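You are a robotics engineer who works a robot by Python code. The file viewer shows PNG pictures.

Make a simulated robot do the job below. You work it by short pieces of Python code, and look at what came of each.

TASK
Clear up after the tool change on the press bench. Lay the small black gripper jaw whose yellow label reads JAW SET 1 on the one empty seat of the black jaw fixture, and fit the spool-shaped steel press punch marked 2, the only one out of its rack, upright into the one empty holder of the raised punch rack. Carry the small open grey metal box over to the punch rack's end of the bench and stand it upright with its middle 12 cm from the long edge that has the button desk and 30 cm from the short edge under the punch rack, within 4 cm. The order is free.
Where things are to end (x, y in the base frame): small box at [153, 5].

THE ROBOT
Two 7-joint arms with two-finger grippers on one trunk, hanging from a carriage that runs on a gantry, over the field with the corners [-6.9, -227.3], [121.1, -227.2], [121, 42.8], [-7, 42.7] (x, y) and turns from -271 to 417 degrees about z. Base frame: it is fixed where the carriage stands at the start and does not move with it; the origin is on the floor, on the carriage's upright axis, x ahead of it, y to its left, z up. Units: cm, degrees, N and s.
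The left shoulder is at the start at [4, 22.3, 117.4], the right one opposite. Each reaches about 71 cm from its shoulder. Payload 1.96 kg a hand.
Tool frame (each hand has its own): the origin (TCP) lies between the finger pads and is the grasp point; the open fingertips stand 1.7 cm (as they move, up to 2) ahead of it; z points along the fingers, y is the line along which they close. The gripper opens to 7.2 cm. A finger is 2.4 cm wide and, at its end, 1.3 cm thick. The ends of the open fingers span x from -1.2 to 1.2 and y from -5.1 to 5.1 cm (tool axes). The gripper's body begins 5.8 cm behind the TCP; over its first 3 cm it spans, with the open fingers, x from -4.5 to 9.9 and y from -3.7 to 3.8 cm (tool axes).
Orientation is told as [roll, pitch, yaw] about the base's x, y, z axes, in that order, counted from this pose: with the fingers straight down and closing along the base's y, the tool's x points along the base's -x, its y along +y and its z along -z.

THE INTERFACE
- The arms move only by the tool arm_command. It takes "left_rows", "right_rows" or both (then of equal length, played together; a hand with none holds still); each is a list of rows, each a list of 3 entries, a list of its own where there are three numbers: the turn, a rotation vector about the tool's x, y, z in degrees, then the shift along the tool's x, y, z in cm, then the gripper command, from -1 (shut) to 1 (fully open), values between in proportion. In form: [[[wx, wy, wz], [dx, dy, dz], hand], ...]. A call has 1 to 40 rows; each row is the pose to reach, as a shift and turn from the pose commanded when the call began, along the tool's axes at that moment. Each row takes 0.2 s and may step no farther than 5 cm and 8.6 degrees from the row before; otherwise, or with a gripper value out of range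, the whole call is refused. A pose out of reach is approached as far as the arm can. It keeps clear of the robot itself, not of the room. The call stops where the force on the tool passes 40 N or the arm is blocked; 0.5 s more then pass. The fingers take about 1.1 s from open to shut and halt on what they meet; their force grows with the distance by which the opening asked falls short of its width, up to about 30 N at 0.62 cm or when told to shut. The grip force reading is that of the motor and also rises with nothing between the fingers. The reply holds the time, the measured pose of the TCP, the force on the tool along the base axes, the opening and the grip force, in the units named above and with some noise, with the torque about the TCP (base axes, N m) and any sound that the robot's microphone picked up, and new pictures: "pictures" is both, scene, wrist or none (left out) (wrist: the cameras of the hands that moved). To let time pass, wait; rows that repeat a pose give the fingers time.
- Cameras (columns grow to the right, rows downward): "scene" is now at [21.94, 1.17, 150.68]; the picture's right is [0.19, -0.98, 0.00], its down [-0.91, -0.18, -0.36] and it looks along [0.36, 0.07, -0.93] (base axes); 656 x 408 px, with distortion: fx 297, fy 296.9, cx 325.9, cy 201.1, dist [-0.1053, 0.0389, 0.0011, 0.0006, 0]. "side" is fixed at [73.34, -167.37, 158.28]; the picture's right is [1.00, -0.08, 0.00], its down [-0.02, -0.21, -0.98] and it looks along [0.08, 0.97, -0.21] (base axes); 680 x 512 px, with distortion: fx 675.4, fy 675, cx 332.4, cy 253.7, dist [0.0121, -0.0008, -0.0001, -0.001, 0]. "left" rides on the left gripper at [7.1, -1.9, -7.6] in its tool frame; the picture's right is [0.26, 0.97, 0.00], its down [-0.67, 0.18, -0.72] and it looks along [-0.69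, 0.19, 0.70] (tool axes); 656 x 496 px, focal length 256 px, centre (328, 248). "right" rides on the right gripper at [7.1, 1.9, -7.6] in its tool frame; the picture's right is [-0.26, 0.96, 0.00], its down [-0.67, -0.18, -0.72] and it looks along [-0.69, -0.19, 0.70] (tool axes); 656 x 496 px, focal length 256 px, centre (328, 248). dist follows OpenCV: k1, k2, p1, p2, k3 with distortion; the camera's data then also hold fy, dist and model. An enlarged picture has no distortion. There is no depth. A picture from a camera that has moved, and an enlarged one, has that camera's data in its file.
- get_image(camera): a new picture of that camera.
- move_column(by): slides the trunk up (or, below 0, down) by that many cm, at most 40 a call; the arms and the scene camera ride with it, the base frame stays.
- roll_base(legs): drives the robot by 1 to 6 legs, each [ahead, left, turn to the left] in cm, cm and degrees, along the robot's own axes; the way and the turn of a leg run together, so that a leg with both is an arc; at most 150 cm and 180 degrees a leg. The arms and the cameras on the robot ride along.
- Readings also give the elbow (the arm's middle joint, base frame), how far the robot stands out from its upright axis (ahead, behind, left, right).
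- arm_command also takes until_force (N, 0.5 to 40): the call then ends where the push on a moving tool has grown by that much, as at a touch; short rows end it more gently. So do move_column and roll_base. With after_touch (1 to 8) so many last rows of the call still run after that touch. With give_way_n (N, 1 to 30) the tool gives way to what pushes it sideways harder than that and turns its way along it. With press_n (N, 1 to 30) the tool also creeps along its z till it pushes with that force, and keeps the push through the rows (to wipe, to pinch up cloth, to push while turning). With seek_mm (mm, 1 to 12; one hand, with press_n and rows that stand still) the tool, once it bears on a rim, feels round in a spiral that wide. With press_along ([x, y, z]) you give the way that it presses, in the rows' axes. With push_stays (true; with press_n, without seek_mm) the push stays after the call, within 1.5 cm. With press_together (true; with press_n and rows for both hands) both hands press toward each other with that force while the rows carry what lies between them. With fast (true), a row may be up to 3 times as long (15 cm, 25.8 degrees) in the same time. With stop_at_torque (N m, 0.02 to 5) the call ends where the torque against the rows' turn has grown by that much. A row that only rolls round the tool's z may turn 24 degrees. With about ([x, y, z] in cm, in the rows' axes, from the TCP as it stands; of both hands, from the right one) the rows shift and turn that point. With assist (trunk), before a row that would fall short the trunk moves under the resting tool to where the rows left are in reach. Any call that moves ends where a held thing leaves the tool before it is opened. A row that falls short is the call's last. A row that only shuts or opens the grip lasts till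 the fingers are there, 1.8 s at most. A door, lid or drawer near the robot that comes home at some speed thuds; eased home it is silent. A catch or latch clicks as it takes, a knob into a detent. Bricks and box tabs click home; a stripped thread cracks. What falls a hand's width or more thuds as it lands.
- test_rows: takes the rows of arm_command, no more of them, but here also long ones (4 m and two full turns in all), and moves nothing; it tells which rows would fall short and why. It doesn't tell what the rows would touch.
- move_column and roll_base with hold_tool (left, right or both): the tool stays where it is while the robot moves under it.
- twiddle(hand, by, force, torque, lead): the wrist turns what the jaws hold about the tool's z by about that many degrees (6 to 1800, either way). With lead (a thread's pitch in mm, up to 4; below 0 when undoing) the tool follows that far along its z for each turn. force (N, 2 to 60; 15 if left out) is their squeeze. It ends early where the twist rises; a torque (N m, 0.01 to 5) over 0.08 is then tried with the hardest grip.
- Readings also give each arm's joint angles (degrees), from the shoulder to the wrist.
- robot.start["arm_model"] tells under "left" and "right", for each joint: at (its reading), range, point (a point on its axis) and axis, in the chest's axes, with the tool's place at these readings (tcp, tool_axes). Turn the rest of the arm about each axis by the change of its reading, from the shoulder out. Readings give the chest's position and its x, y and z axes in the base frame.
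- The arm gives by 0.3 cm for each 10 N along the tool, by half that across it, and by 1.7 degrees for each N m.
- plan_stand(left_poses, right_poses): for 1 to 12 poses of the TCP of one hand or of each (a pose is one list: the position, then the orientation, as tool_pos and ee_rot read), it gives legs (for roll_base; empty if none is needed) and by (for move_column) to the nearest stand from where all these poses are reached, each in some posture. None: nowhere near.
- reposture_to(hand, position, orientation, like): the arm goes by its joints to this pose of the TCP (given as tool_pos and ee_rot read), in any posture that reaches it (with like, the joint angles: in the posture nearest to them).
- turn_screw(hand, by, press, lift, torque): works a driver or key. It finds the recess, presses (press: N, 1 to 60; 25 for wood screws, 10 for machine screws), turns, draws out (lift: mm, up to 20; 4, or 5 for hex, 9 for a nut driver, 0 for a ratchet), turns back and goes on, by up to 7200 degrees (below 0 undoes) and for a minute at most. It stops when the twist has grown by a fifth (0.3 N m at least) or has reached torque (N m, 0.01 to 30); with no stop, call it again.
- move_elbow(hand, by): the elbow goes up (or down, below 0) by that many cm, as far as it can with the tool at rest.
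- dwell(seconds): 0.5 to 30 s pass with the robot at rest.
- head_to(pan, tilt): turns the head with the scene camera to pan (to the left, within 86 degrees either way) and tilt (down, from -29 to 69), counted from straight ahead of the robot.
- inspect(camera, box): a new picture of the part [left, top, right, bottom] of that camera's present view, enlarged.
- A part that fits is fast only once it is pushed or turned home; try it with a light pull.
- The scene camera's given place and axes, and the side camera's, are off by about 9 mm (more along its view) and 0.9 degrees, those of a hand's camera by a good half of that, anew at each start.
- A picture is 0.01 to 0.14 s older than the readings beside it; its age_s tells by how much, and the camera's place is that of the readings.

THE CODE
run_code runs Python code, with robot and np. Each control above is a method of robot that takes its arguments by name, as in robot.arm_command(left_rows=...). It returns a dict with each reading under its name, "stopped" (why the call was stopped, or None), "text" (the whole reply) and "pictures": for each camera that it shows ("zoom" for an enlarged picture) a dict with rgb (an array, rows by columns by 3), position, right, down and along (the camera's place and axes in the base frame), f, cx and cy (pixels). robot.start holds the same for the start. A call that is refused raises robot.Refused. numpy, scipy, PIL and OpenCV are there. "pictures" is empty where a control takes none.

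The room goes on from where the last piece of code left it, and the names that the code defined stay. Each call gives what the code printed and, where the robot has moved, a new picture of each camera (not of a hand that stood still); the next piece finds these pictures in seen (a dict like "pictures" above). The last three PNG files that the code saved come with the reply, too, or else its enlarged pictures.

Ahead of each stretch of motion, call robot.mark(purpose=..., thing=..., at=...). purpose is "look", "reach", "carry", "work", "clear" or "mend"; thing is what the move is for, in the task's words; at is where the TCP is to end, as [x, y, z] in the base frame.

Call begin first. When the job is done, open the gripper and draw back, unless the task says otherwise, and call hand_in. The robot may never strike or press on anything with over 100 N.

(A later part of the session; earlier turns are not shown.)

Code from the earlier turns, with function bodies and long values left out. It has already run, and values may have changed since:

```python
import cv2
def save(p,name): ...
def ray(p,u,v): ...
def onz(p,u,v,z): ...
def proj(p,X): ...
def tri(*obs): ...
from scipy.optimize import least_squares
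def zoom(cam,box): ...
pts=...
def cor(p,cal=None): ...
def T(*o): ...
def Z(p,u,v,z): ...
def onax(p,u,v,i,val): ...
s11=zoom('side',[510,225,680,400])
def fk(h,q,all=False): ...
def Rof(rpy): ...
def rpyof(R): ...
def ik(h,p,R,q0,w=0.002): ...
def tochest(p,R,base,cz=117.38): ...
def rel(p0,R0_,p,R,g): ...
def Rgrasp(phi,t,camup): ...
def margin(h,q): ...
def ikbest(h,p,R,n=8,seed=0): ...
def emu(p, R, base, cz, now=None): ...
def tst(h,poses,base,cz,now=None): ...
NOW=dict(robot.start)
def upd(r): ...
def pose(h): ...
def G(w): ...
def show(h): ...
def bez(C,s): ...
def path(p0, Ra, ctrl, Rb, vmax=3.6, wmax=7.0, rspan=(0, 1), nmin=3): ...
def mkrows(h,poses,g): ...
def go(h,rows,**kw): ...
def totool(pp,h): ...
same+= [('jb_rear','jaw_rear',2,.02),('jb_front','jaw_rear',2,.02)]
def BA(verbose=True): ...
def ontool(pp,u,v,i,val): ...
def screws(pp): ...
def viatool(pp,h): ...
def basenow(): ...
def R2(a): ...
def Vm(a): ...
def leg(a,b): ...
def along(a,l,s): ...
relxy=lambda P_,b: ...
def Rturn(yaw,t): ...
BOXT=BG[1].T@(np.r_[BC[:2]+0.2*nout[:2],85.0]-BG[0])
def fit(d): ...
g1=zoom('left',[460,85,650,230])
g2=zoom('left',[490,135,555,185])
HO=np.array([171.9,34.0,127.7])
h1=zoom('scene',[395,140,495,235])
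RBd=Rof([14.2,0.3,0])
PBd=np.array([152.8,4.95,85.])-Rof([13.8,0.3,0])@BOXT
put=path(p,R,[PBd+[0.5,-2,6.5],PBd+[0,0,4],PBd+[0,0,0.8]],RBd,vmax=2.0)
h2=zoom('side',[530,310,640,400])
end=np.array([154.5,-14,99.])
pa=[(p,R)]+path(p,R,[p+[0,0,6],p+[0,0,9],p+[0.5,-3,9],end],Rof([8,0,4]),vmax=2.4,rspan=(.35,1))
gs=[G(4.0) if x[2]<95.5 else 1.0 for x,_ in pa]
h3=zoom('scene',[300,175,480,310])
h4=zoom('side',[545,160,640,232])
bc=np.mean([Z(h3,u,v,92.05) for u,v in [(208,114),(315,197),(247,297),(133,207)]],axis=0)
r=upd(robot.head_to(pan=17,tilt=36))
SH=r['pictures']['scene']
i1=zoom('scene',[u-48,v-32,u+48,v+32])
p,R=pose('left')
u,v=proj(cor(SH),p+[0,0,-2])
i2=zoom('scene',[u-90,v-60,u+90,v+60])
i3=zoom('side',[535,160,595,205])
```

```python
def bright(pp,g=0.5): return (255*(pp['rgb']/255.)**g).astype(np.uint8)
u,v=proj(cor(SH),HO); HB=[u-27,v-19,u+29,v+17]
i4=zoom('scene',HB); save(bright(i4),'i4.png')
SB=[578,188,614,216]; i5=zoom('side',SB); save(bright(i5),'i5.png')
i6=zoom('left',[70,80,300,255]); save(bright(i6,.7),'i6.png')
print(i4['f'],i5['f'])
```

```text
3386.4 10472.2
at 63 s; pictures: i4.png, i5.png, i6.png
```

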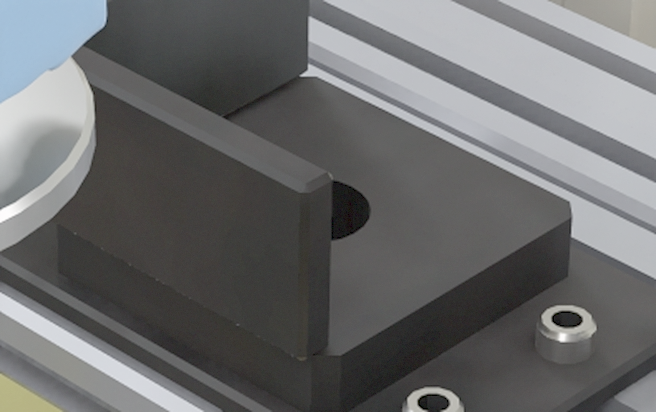

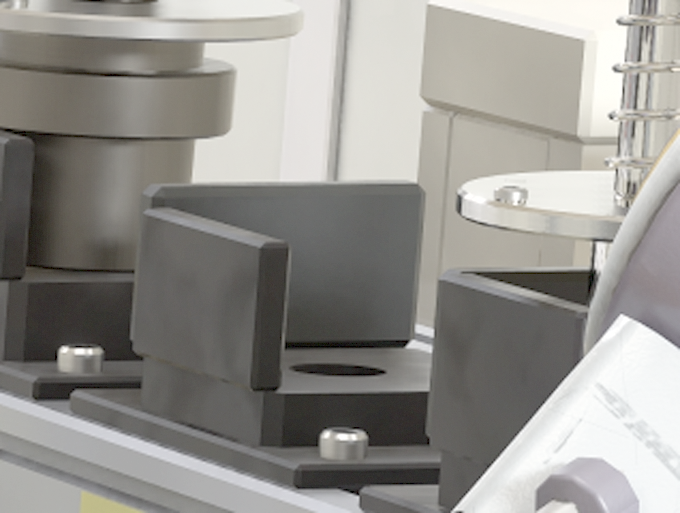

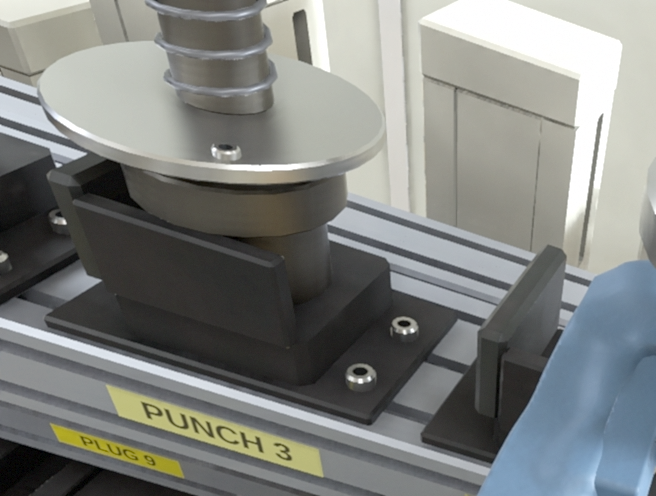

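```python
i7=zoom('left',[170,100,510,360])
pts['h2f']=[(i1,393.5,311),(i4,433,402),(i5,344,433),(g2,427,438)]
pts['h2r']=[(i4,566,319),(i1,468,263),(g2,480,430)]
pts['h3f']=[(i6,360,371),(i5,81,349)]
pts['held_top']=[(i2,319,81),(i3,353,66),(i7,393.5,103)]
pts['p3top']=[(g1,196,35),(i3,535,104)]
pts['bs3']=[(h1,262,283.5),(s11,582,466)]
same+=[('h2f','h2r',2,.02),('h2f','h3f',2,.02),('h2f','h2r',1,.03),('h2f','h3f',0,.03),('bs3','bench_screw2',2,.04)]
X,SD=BA(False)
for k in ('h2f','h2r','h3f','held_top','p3top','bs3'): print(k,X[k],SD[k],T(*pts[k]))
def darkcontour(pp,box,frac=.5):
    g=cv2.GaussianBlur(bright(pp).mean(2).astype(np.float32),(0,0),1.0); l,t,r_,b=box; w=g[t:b,l:r_]
    th=w.min()+frac*(np.median(w)-w.min()); m=(w<th).astype(np.uint8)
    c=max(cv2.findContours(m,cv2.RETR_EXTERNAL,cv2.CHAIN_APPROX_NONE)[0],key=len)[:,0,:]+[l,t]; return c
cs=darkcontour(i5,(289,355,400,386)); ch=darkcontour(i4,(331,170,400,252)); ch=ch[ch[:,0]>335]
print(cs.min(0),cs.max(0),ch.min(0),ch.max(0))
ang=np.linspace(0,2*np.pi,720)
def circ(pp,c,r_):
    q=cor(pp); Y=np.c_[c[0]+r_*np.cos(ang),c[1]+r_*np.sin(ang),np.full(720,c[2])]-q['position']
    return np.c_[q['cx']+q['f']*(Y@q['right'])/(Y@q['along']),q['cy']+q['f']*(Y@q['down'])/(Y@q['along'])]
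def sd_(C,pts_): 
    Cc=C.astype(np.float32); return np.array([cv2.pointPolygonTest(Cc,(float(a),float(b)),True) for a,b in pts_])
o=least_squares(lambda x:np.r_[sd_(circ(i5,x[:3],x[3]),cs)-.5,sd_(circ(i4,x[:3],x[3]),ch)-.5],np.r_[HO,.88],diff_step=1e-4)
print('hole',o.x,np.std(o.fun)); HO=o.x[:3].copy(); HR=o.x[3]
print('hole px',proj(cor(i5),HO),proj(cor(i4),HO))
print('screw by the two',T((i4,433,402),(i5,344,433)))
tip,e=T((i1,68,352),(i3,327,452.5)); top,e2_=T((i2,319,81),(i3,353,66)); print('tip',tip,e,'top',top,e2_)
p,R=pose('left'); print('tip in tool',R.T@(tip-p),'top in tool',R.T@(top-p)); print(R)
im=bright(i1).copy()
for c,r_ in ((tip,.8),(tip+[0,0,1.08],1.38),(HO,HR)):
    for a,b in circ(i1,c,r_)[::12]: cv2.circle(im,(int(round(a)),int(round(b))),0,(255,0,0),-1)
save(im,'o1.png')
im=bright(i3,.7).copy()
for c,r_ in ((tip,.8),(tip+[0,0,1.08],1.38),(top-[0,0,.25],2.15)):
    for a,b in circ(i3,c,r_)[::12]: cv2.circle(im,(int(round(a)),int(round(b))),0,(255,0,0),-1)
save(im,'o2.png')
```

```text
scene [-1.02  0.25 -1.24 -0.35  0.12 -0.01] [0.14 0.1  0.12 0.08 0.1  0.05]
side [-0.11  0.11 -1.56  0.01 -0.11  0.18] [0.28 0.27 0.15 0.08 0.08 0.04]
left [-0.25  0.25  0.82 -0.29  0.17 -0.13] [0.05 0.07 0.08 0.1  0.08 0.07]
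right [-0.41  0.25 -0.57 -0.1  -0.01 -0.5 ] [0.03 0.06 0.1  0.11 0.08 0.09]
cost 34.41421909470673 163
h2f [170.22  30.02 127.08] [0.12 0.1  0.1 ] (array([170.26,  30.05, 127.07]), [0.04, 0.02, 0.02, 0.03])
h2r [173.22  30.01 127.09] [0.14 0.1  0.1 ] (array([173.26,  30.04, 127.08]), [0.01, 0.01, 0.0])
h3f [170.21  41.95 127.08] [0.12 0.12 0.1 ] (array([170.23,  41.94, 127.08]), [0.04, 0.04])
held_top [159.62  29.93 141.81] [0.11 0.09 0.08] (array([159.61,  29.9 , 141.84]), [0.01, 0.06, 0.06])
p3top [172.18  46.19 139.22] [0.16 0.19 0.1 ] (array([172.15,  46.13, 139.17]), [0.11, 0.11])
bs3 [172.96  -3.31  85.03] [0.12 0.12 0.1 ] (array([172.96,  -3.32,  85.05]), [0.02, 0.02])
[292 364] [384 375] [336 181] [369 238]
hole [172.04  34.18 127.72   0.9 ] 0.5102738714746169
hole px [338.95 369.66] [311.19 209.28]
screw by the two (array([170.24,  30.03, 127.08]), [0.01, 0.01])
tip [159.65  30.01 131.43] [0.0, 0.0] top [159.66  30.   141.79] [0.02, 0.02]
tip in tool [-6.96  0.29 -0.44] top in tool [ 3.4   0.29 -0.42]
[[-0.    0.17  0.99]
 [-0.   -0.99  0.17]
 [ 1.   -0.    0.  ]]
at 63 s; pictures: o1.png, o2.png
```

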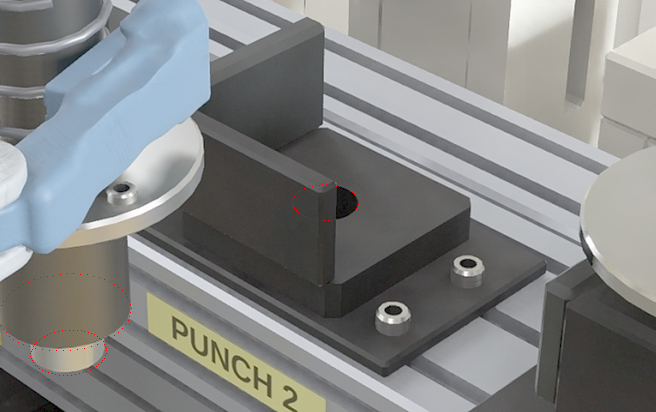

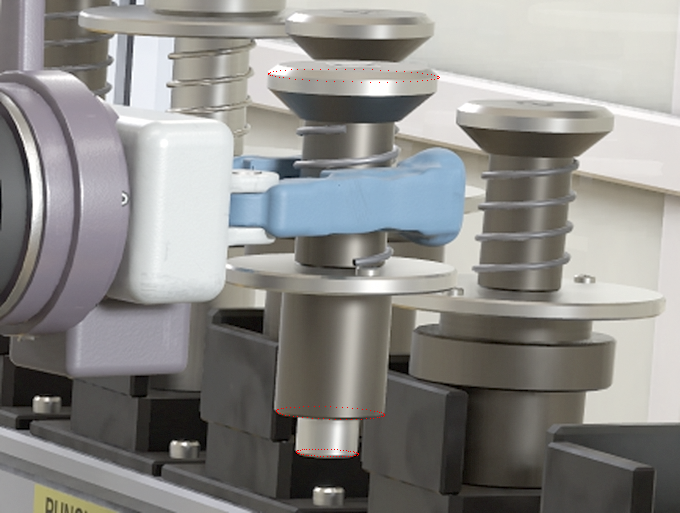

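```python
p,R=pose('left'); off=p-tip
pa=path(p,R,[p+[4,1.3,2.2],HO+off+[0,0,6.8],HO+off+[0,0,6.5],HO+off+[0,0,4],HO+off+[0,0,0.7]],R,vmax=1.6)
tips=np.array([x-off for x,_ in pa]); print(tips)
bad=[t for t in tips if t[2]<131.5 and 166.5<t[0]<171.7]
rows=mkrows('left',pa,-1); tx=robot.test_rows(left_rows=rows)['text']; print(tx,bad)
assert not bad and tx.startswith('every')
robot.mark(purpose='carry',thing='press punch marked 2',at=(HO+off-[0,0,1.08]).tolist())
r=go('left',rows,pictures='both')
j1=zoom('scene',HB); save(bright(j1),'j1.png')
j2=zoom('side',SB); save(bright(j2),'j2.png')
print(proj(cor(j1),HO+[0,0,.7]),proj(cor(j2),HO+[0,0,.7]))
```

```text
[[160.01  30.12 131.62]
 [160.62  30.32 131.9 ]
 [161.44  30.6  132.22]
 [162.45  30.93 132.55]
 [163.62  31.32 132.88]
 [164.91  31.76 133.19]
 [166.28  32.22 133.45]
 [167.69  32.7  133.63]
 [169.12  33.18 133.7 ]
 [170.49  33.65 133.52]
 [171.57  34.02 132.77]
 [171.96  34.15 131.58]
 [172.03  34.17 130.46]
 [172.04  34.18 129.54]
 [172.04  34.18 128.84]
 [172.04  34.18 128.42]]
every row is in reach []
stopped None t 67.2 base [120.59, -10.22, 27.2] chest [120.28, -10.01, 117.34]
{'tool_pos': [172.23, 34.44, 135.34], 'ee_rot': [-125.8, 89.9, 63.8], 'ft_force': [-1.3, 0.2, -5.6], 'moment': [0.01, -0.02, -0.02], 'gripper_width': 1.98, 'grip_force': 30.1, 'joint angles': [123.7, 23.8, 67.4, 55.3, 14.8, 3.4, 118.8], 'elbow': [128.79, 28.59, 130.33], 'mean force': [-0.11, 0.17, 0.09]}
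[312.39 170.58] [341.63 335.34]
at 67 s; pictures: scene, left, side, j1.png, j2.png
```

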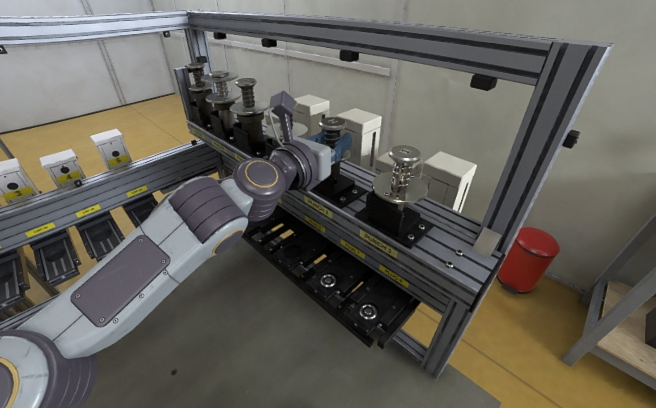

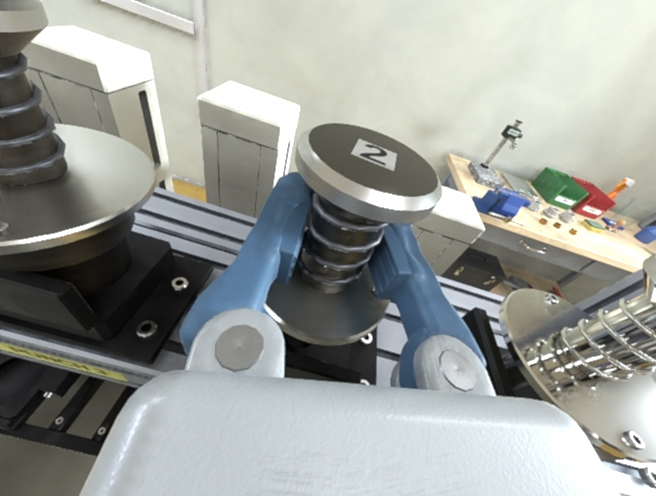

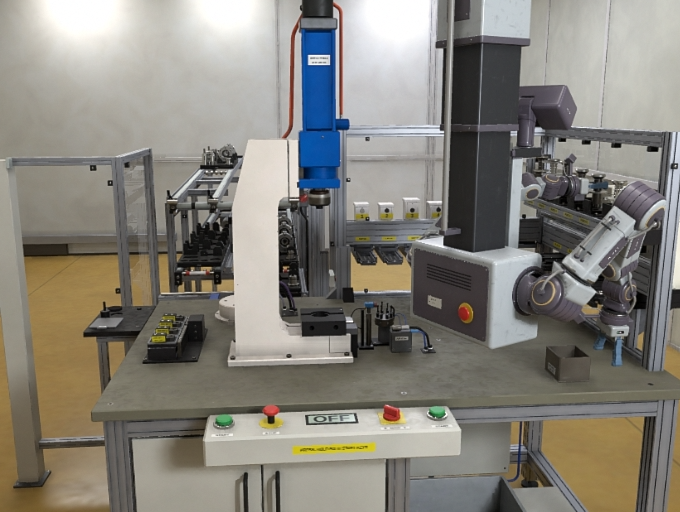

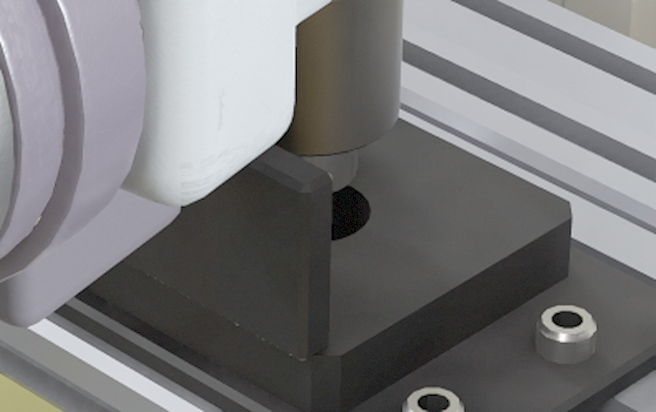

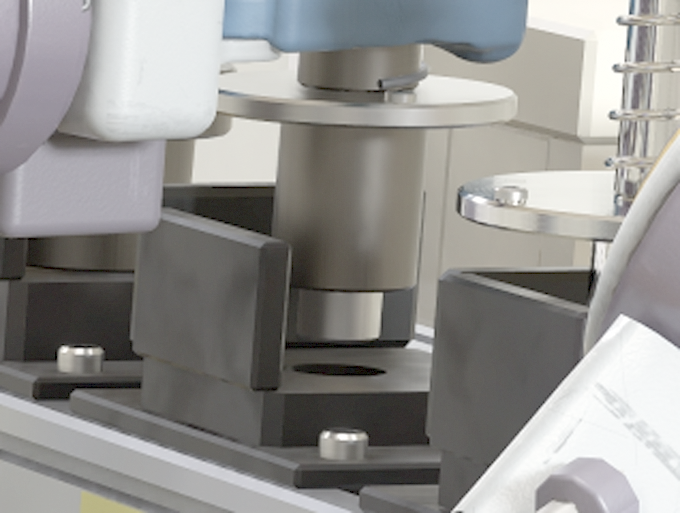

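```python
def tipfit(pa_,pb_,head_pts,side_pts,x0):
    def f(x):
        c=x[:3]; r_=[]
        for kind,uv in head_pts: r_.append(sd_(circ(pa_,c+[0,0,1.08*kind],[x[3],x[4]][kind]),[uv])[0])
        for kind,uv in side_pts: r_.append(sd_(circ(pb_,c+[0,0,1.08*kind],[x[3],x[4]][kind]),[uv])[0])
        return np.r_[r_,(x[3]-.78)/.02,(x[4]-1.37)/.02]
    return least_squares(f,np.r_[x0,.78,1.37],diff_step=1e-4)
print(j1['position'],i4['position'])
o=tipfit(i4,i5,[(0,(357.5,170)),(0,(335,192)),(0,(350,184)),(1,(400,108)),(1,(310,156)),(1,(360,147)),(1,(385,133))],
        [(0,(297,335)),(0,(380,335.5)),(0,(339,341)),(1,(415.5,281)),(1,(340,291))],HO+[-.05,.03,.7])
print(o.x,o.fun,'miss',o.x[:3]-HO)
for nm,pp,ref in (('o1.png',j1,i4),('o2.png',j2,i5)):
    im=cv2.resize(bright(pp),None,fx=3,fy=3,interpolation=cv2.INTER_CUBIC)
    for c,r_ in ((o.x[:3],o.x[3]),(o.x[:3]+[0,0,1.08],o.x[4]),(HO,HR)):
        for a,b in circ(ref,c,r_)[::12]: cv2.circle(im,(int(round(a*3+1)),int(round(b*3+1))),1,(255,0,0),-1)
    u,v=(proj(cor(ref),o.x[:3])*3).astype(int); save(im[v-280:v+220,u-300:u+330],nm)
```

```text
[141.41   4.21 155.27] [141.42   4.21 155.27]
[172.05  34.3  128.41   0.79   1.39] [ 0.61 -0.47 -0.35 -0.74 -0.49  0.39  0.9  -1.09 -0.13 -0.76 -2.08 -0.28
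  0.74  1.04] miss [0.   0.12 0.69]
at 67 s; pictures: o1.png, o2.png
```

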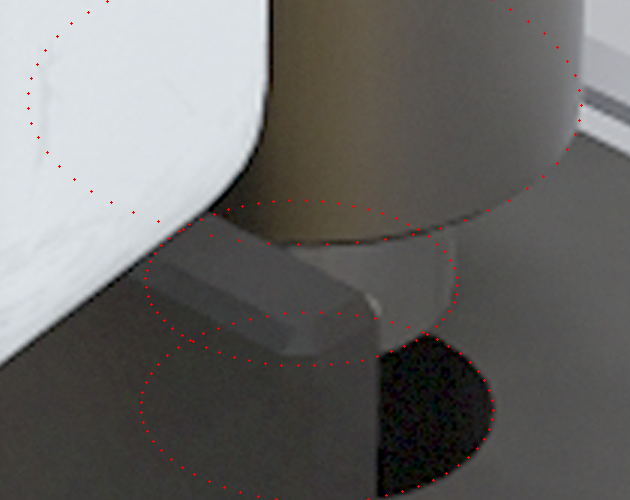

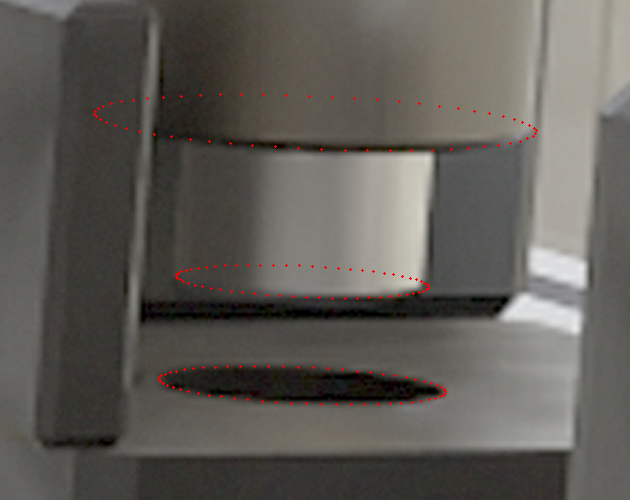

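```python
p,R=pose('left'); PH=p.copy(); miss=o.x[:3]-HO
robot.mark(purpose='work',thing='press punch marked 2',at=(p-[miss[0],miss[1],miss[2]+1.08]).tolist())
pa=[(p-np.r_[miss[:2]*min(1,i/2),0.14*i],R) for i in range(1,18)]
r=go('left',mkrows('left',pa,-1),until_force=10,pictures='both')
print('went',pose('left')[0]-PH, r['text'].split('head pan')[1])
j1=zoom('scene',HB); save(bright(j1),'j1.png')
j2=zoom('side',SB); save(bright(j2),'j2.png')
```

```text
stopped stopped in row 17 (left hand): the force on the tool changed by as much as was asked; the commanded pose now lies on the row's line, as far along as the tool got t 71.2 base [120.59, -10.21, 27.2] chest [120.3, -10.0, 117.32]
{'tool_pos': [172.37, 34.34, 133.67], 'ee_rot': [177.4, 89.9, 7.0], 'ft_force': [0.1, 0.1, -1.9], 'moment': [-0.03, -0.04, 0.0], 'gripper_width': 1.98, 'grip_force': 30.1, 'joint angles': [122.6, 25.7, 67.1, 59.5, 13.2, 6.5, 118.5], 'elbow': [128.37, 29.27, 129.77], 'mean force': [-0.11, 0.17, 0.09]}
went [ 0.14 -0.1  -1.67] , tilt: [17.1, 35.9]
stopped in row 17 (left hand): the force on the tool changed by as much as was asked; the commanded pose now lies on the row's line, as far along as the tool got
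at 71 s; pictures: scene, left, side, j1.png, j2.png
```

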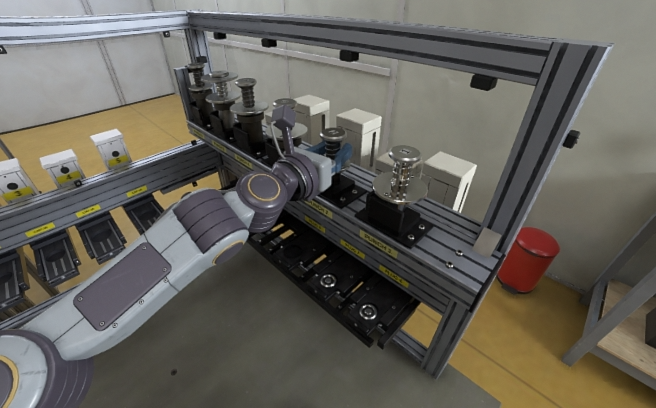

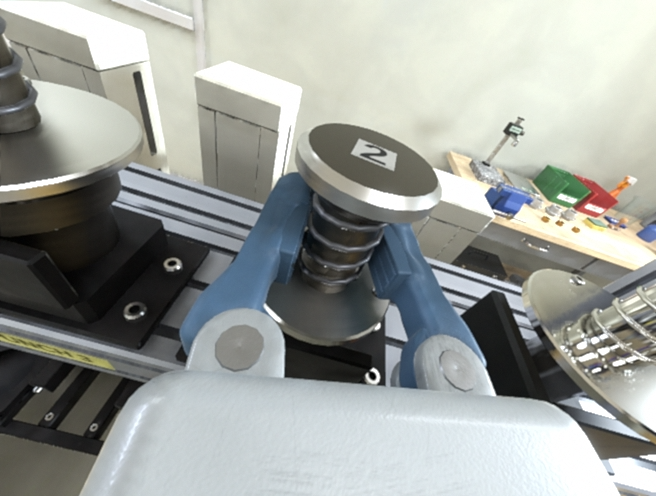

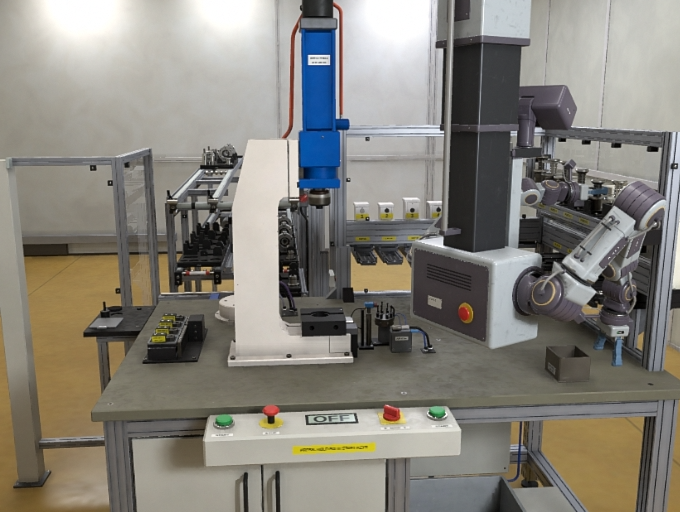

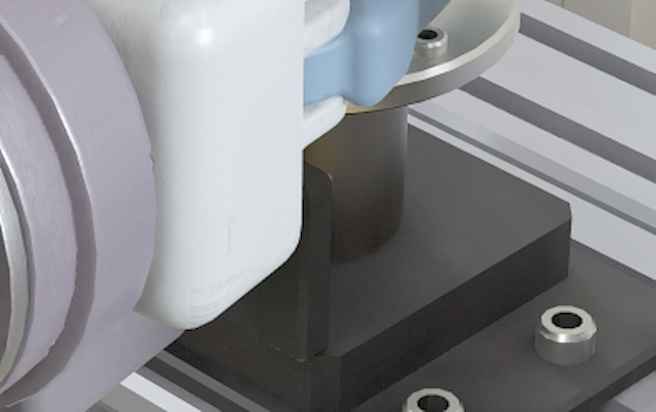

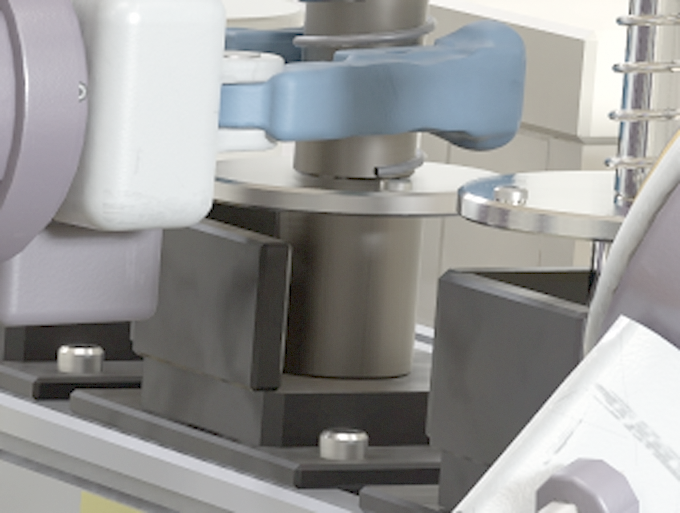

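```python
print('shoulder should reach row',circ(i5,HO,1.39)[:,1].max())
p,R=pose('left'); end=p-15*R[:,2]
robot.mark(purpose='clear',thing='press punch marked 2',at=end.tolist())
pa=[(p,R)]+path(p,R,[end],R,vmax=2.4)
r=go('left',mkrows('left',pa,[G(4.6)]+[1.0]*(len(pa)-1)),pictures='both')
u,v=proj(cor(SH),HO+[0,0,4]); k1=zoom('scene',[u-95,v-65,u+115,v+75]); save(bright(k1,.7),'k1.png')
k2=zoom('side',[550,160,640,228]); save(bright(k2,.7),'k2.png')
k3=zoom('side',[130,290,220,360]); save(k3,'k3.png')
```

```text
shoulder should reach row 379.5971402537547
stopped None t 74.3 base [120.59, -10.22, 27.2] chest [120.31, -9.98, 117.34]
{'tool_pos': [157.62, 31.7, 133.56], 'ee_rot': [-175.9, 89.8, 13.7], 'ft_force': [-1.5, 0.1, -0.5], 'moment': [-0.01, 0.0, -0.01], 'gripper_width': 7.19, 'grip_force': 0.0, 'joint angles': [139.4, 56.0, 67.9, 107.1, 25.9, 20.8, 122.6], 'elbow': [114.67, 34.9, 129.51], 'mean force': [-0.11, 0.17, 0.09]}
at 74 s; pictures: scene, left, side, k1.png, k2.png, k3.png
```

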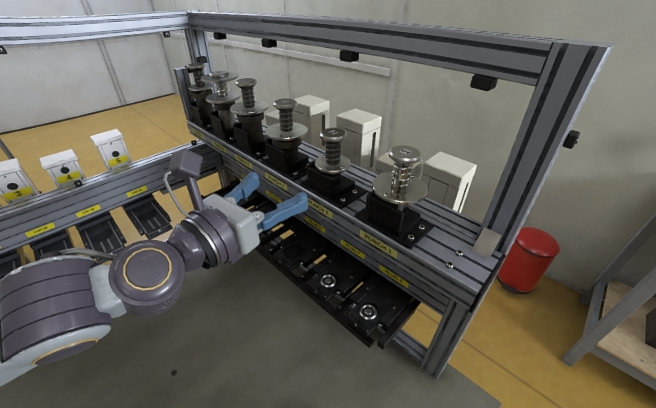

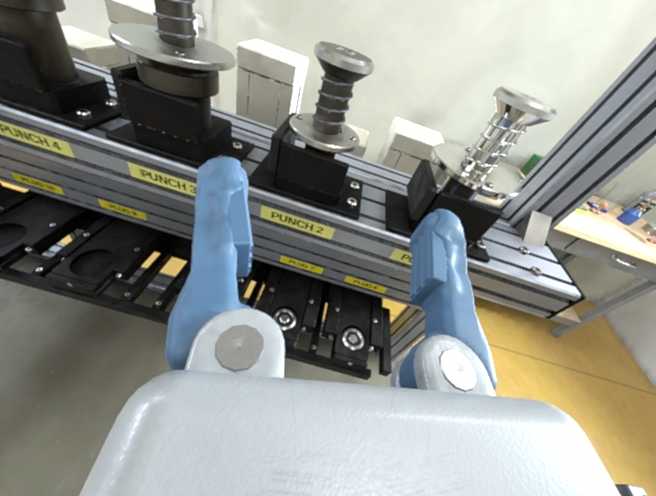

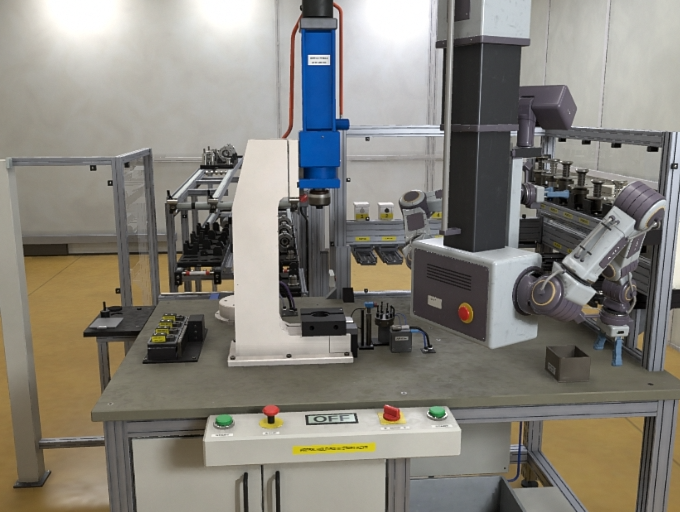

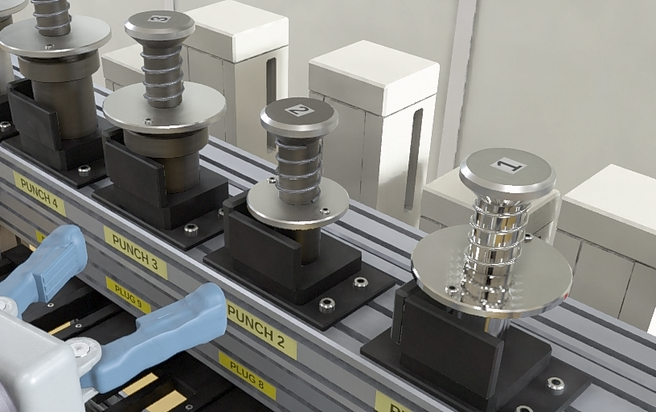

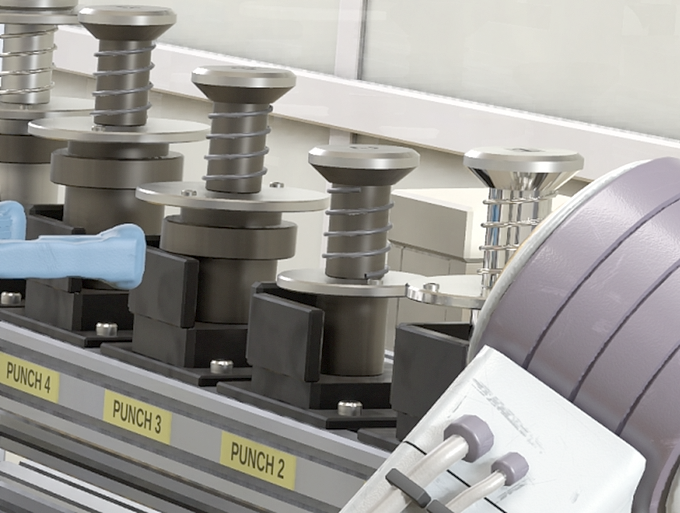

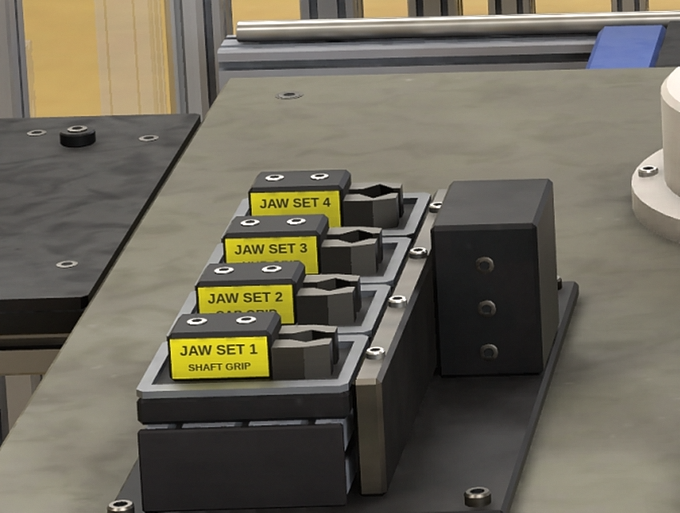

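```python
t_,e=T((k1,299,110),(k2,364,149)); print('top',t_,e,'over hole',t_-HO,'lean deg',np.degrees(np.arctan2(np.linalg.norm((t_-HO)[:2]),(t_-HO)[2])))
k4=zoom('side',[190,330,680,480]); save(k4,'k4.png')
```

```text
top [172.03  34.16 137.  ] [0.02, 0.02] over hole [-0.02 -0.02  9.28] lean deg 0.14259424524403452
at 74 s; pictures: k4.png
```

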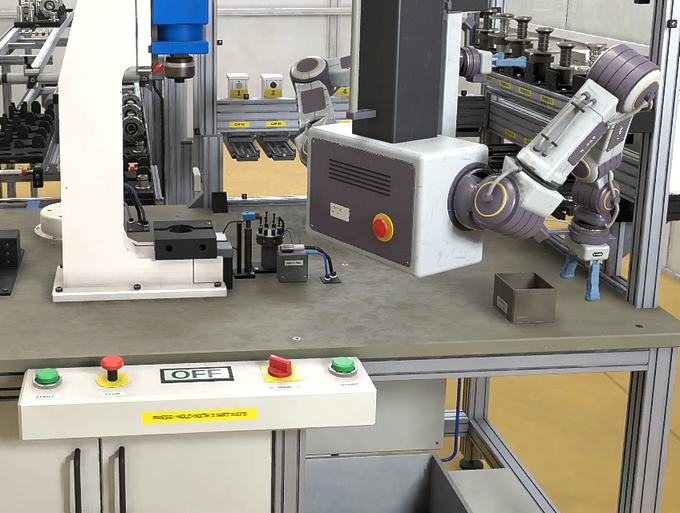

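Request:
hand_in()

```text
Handed in.
```

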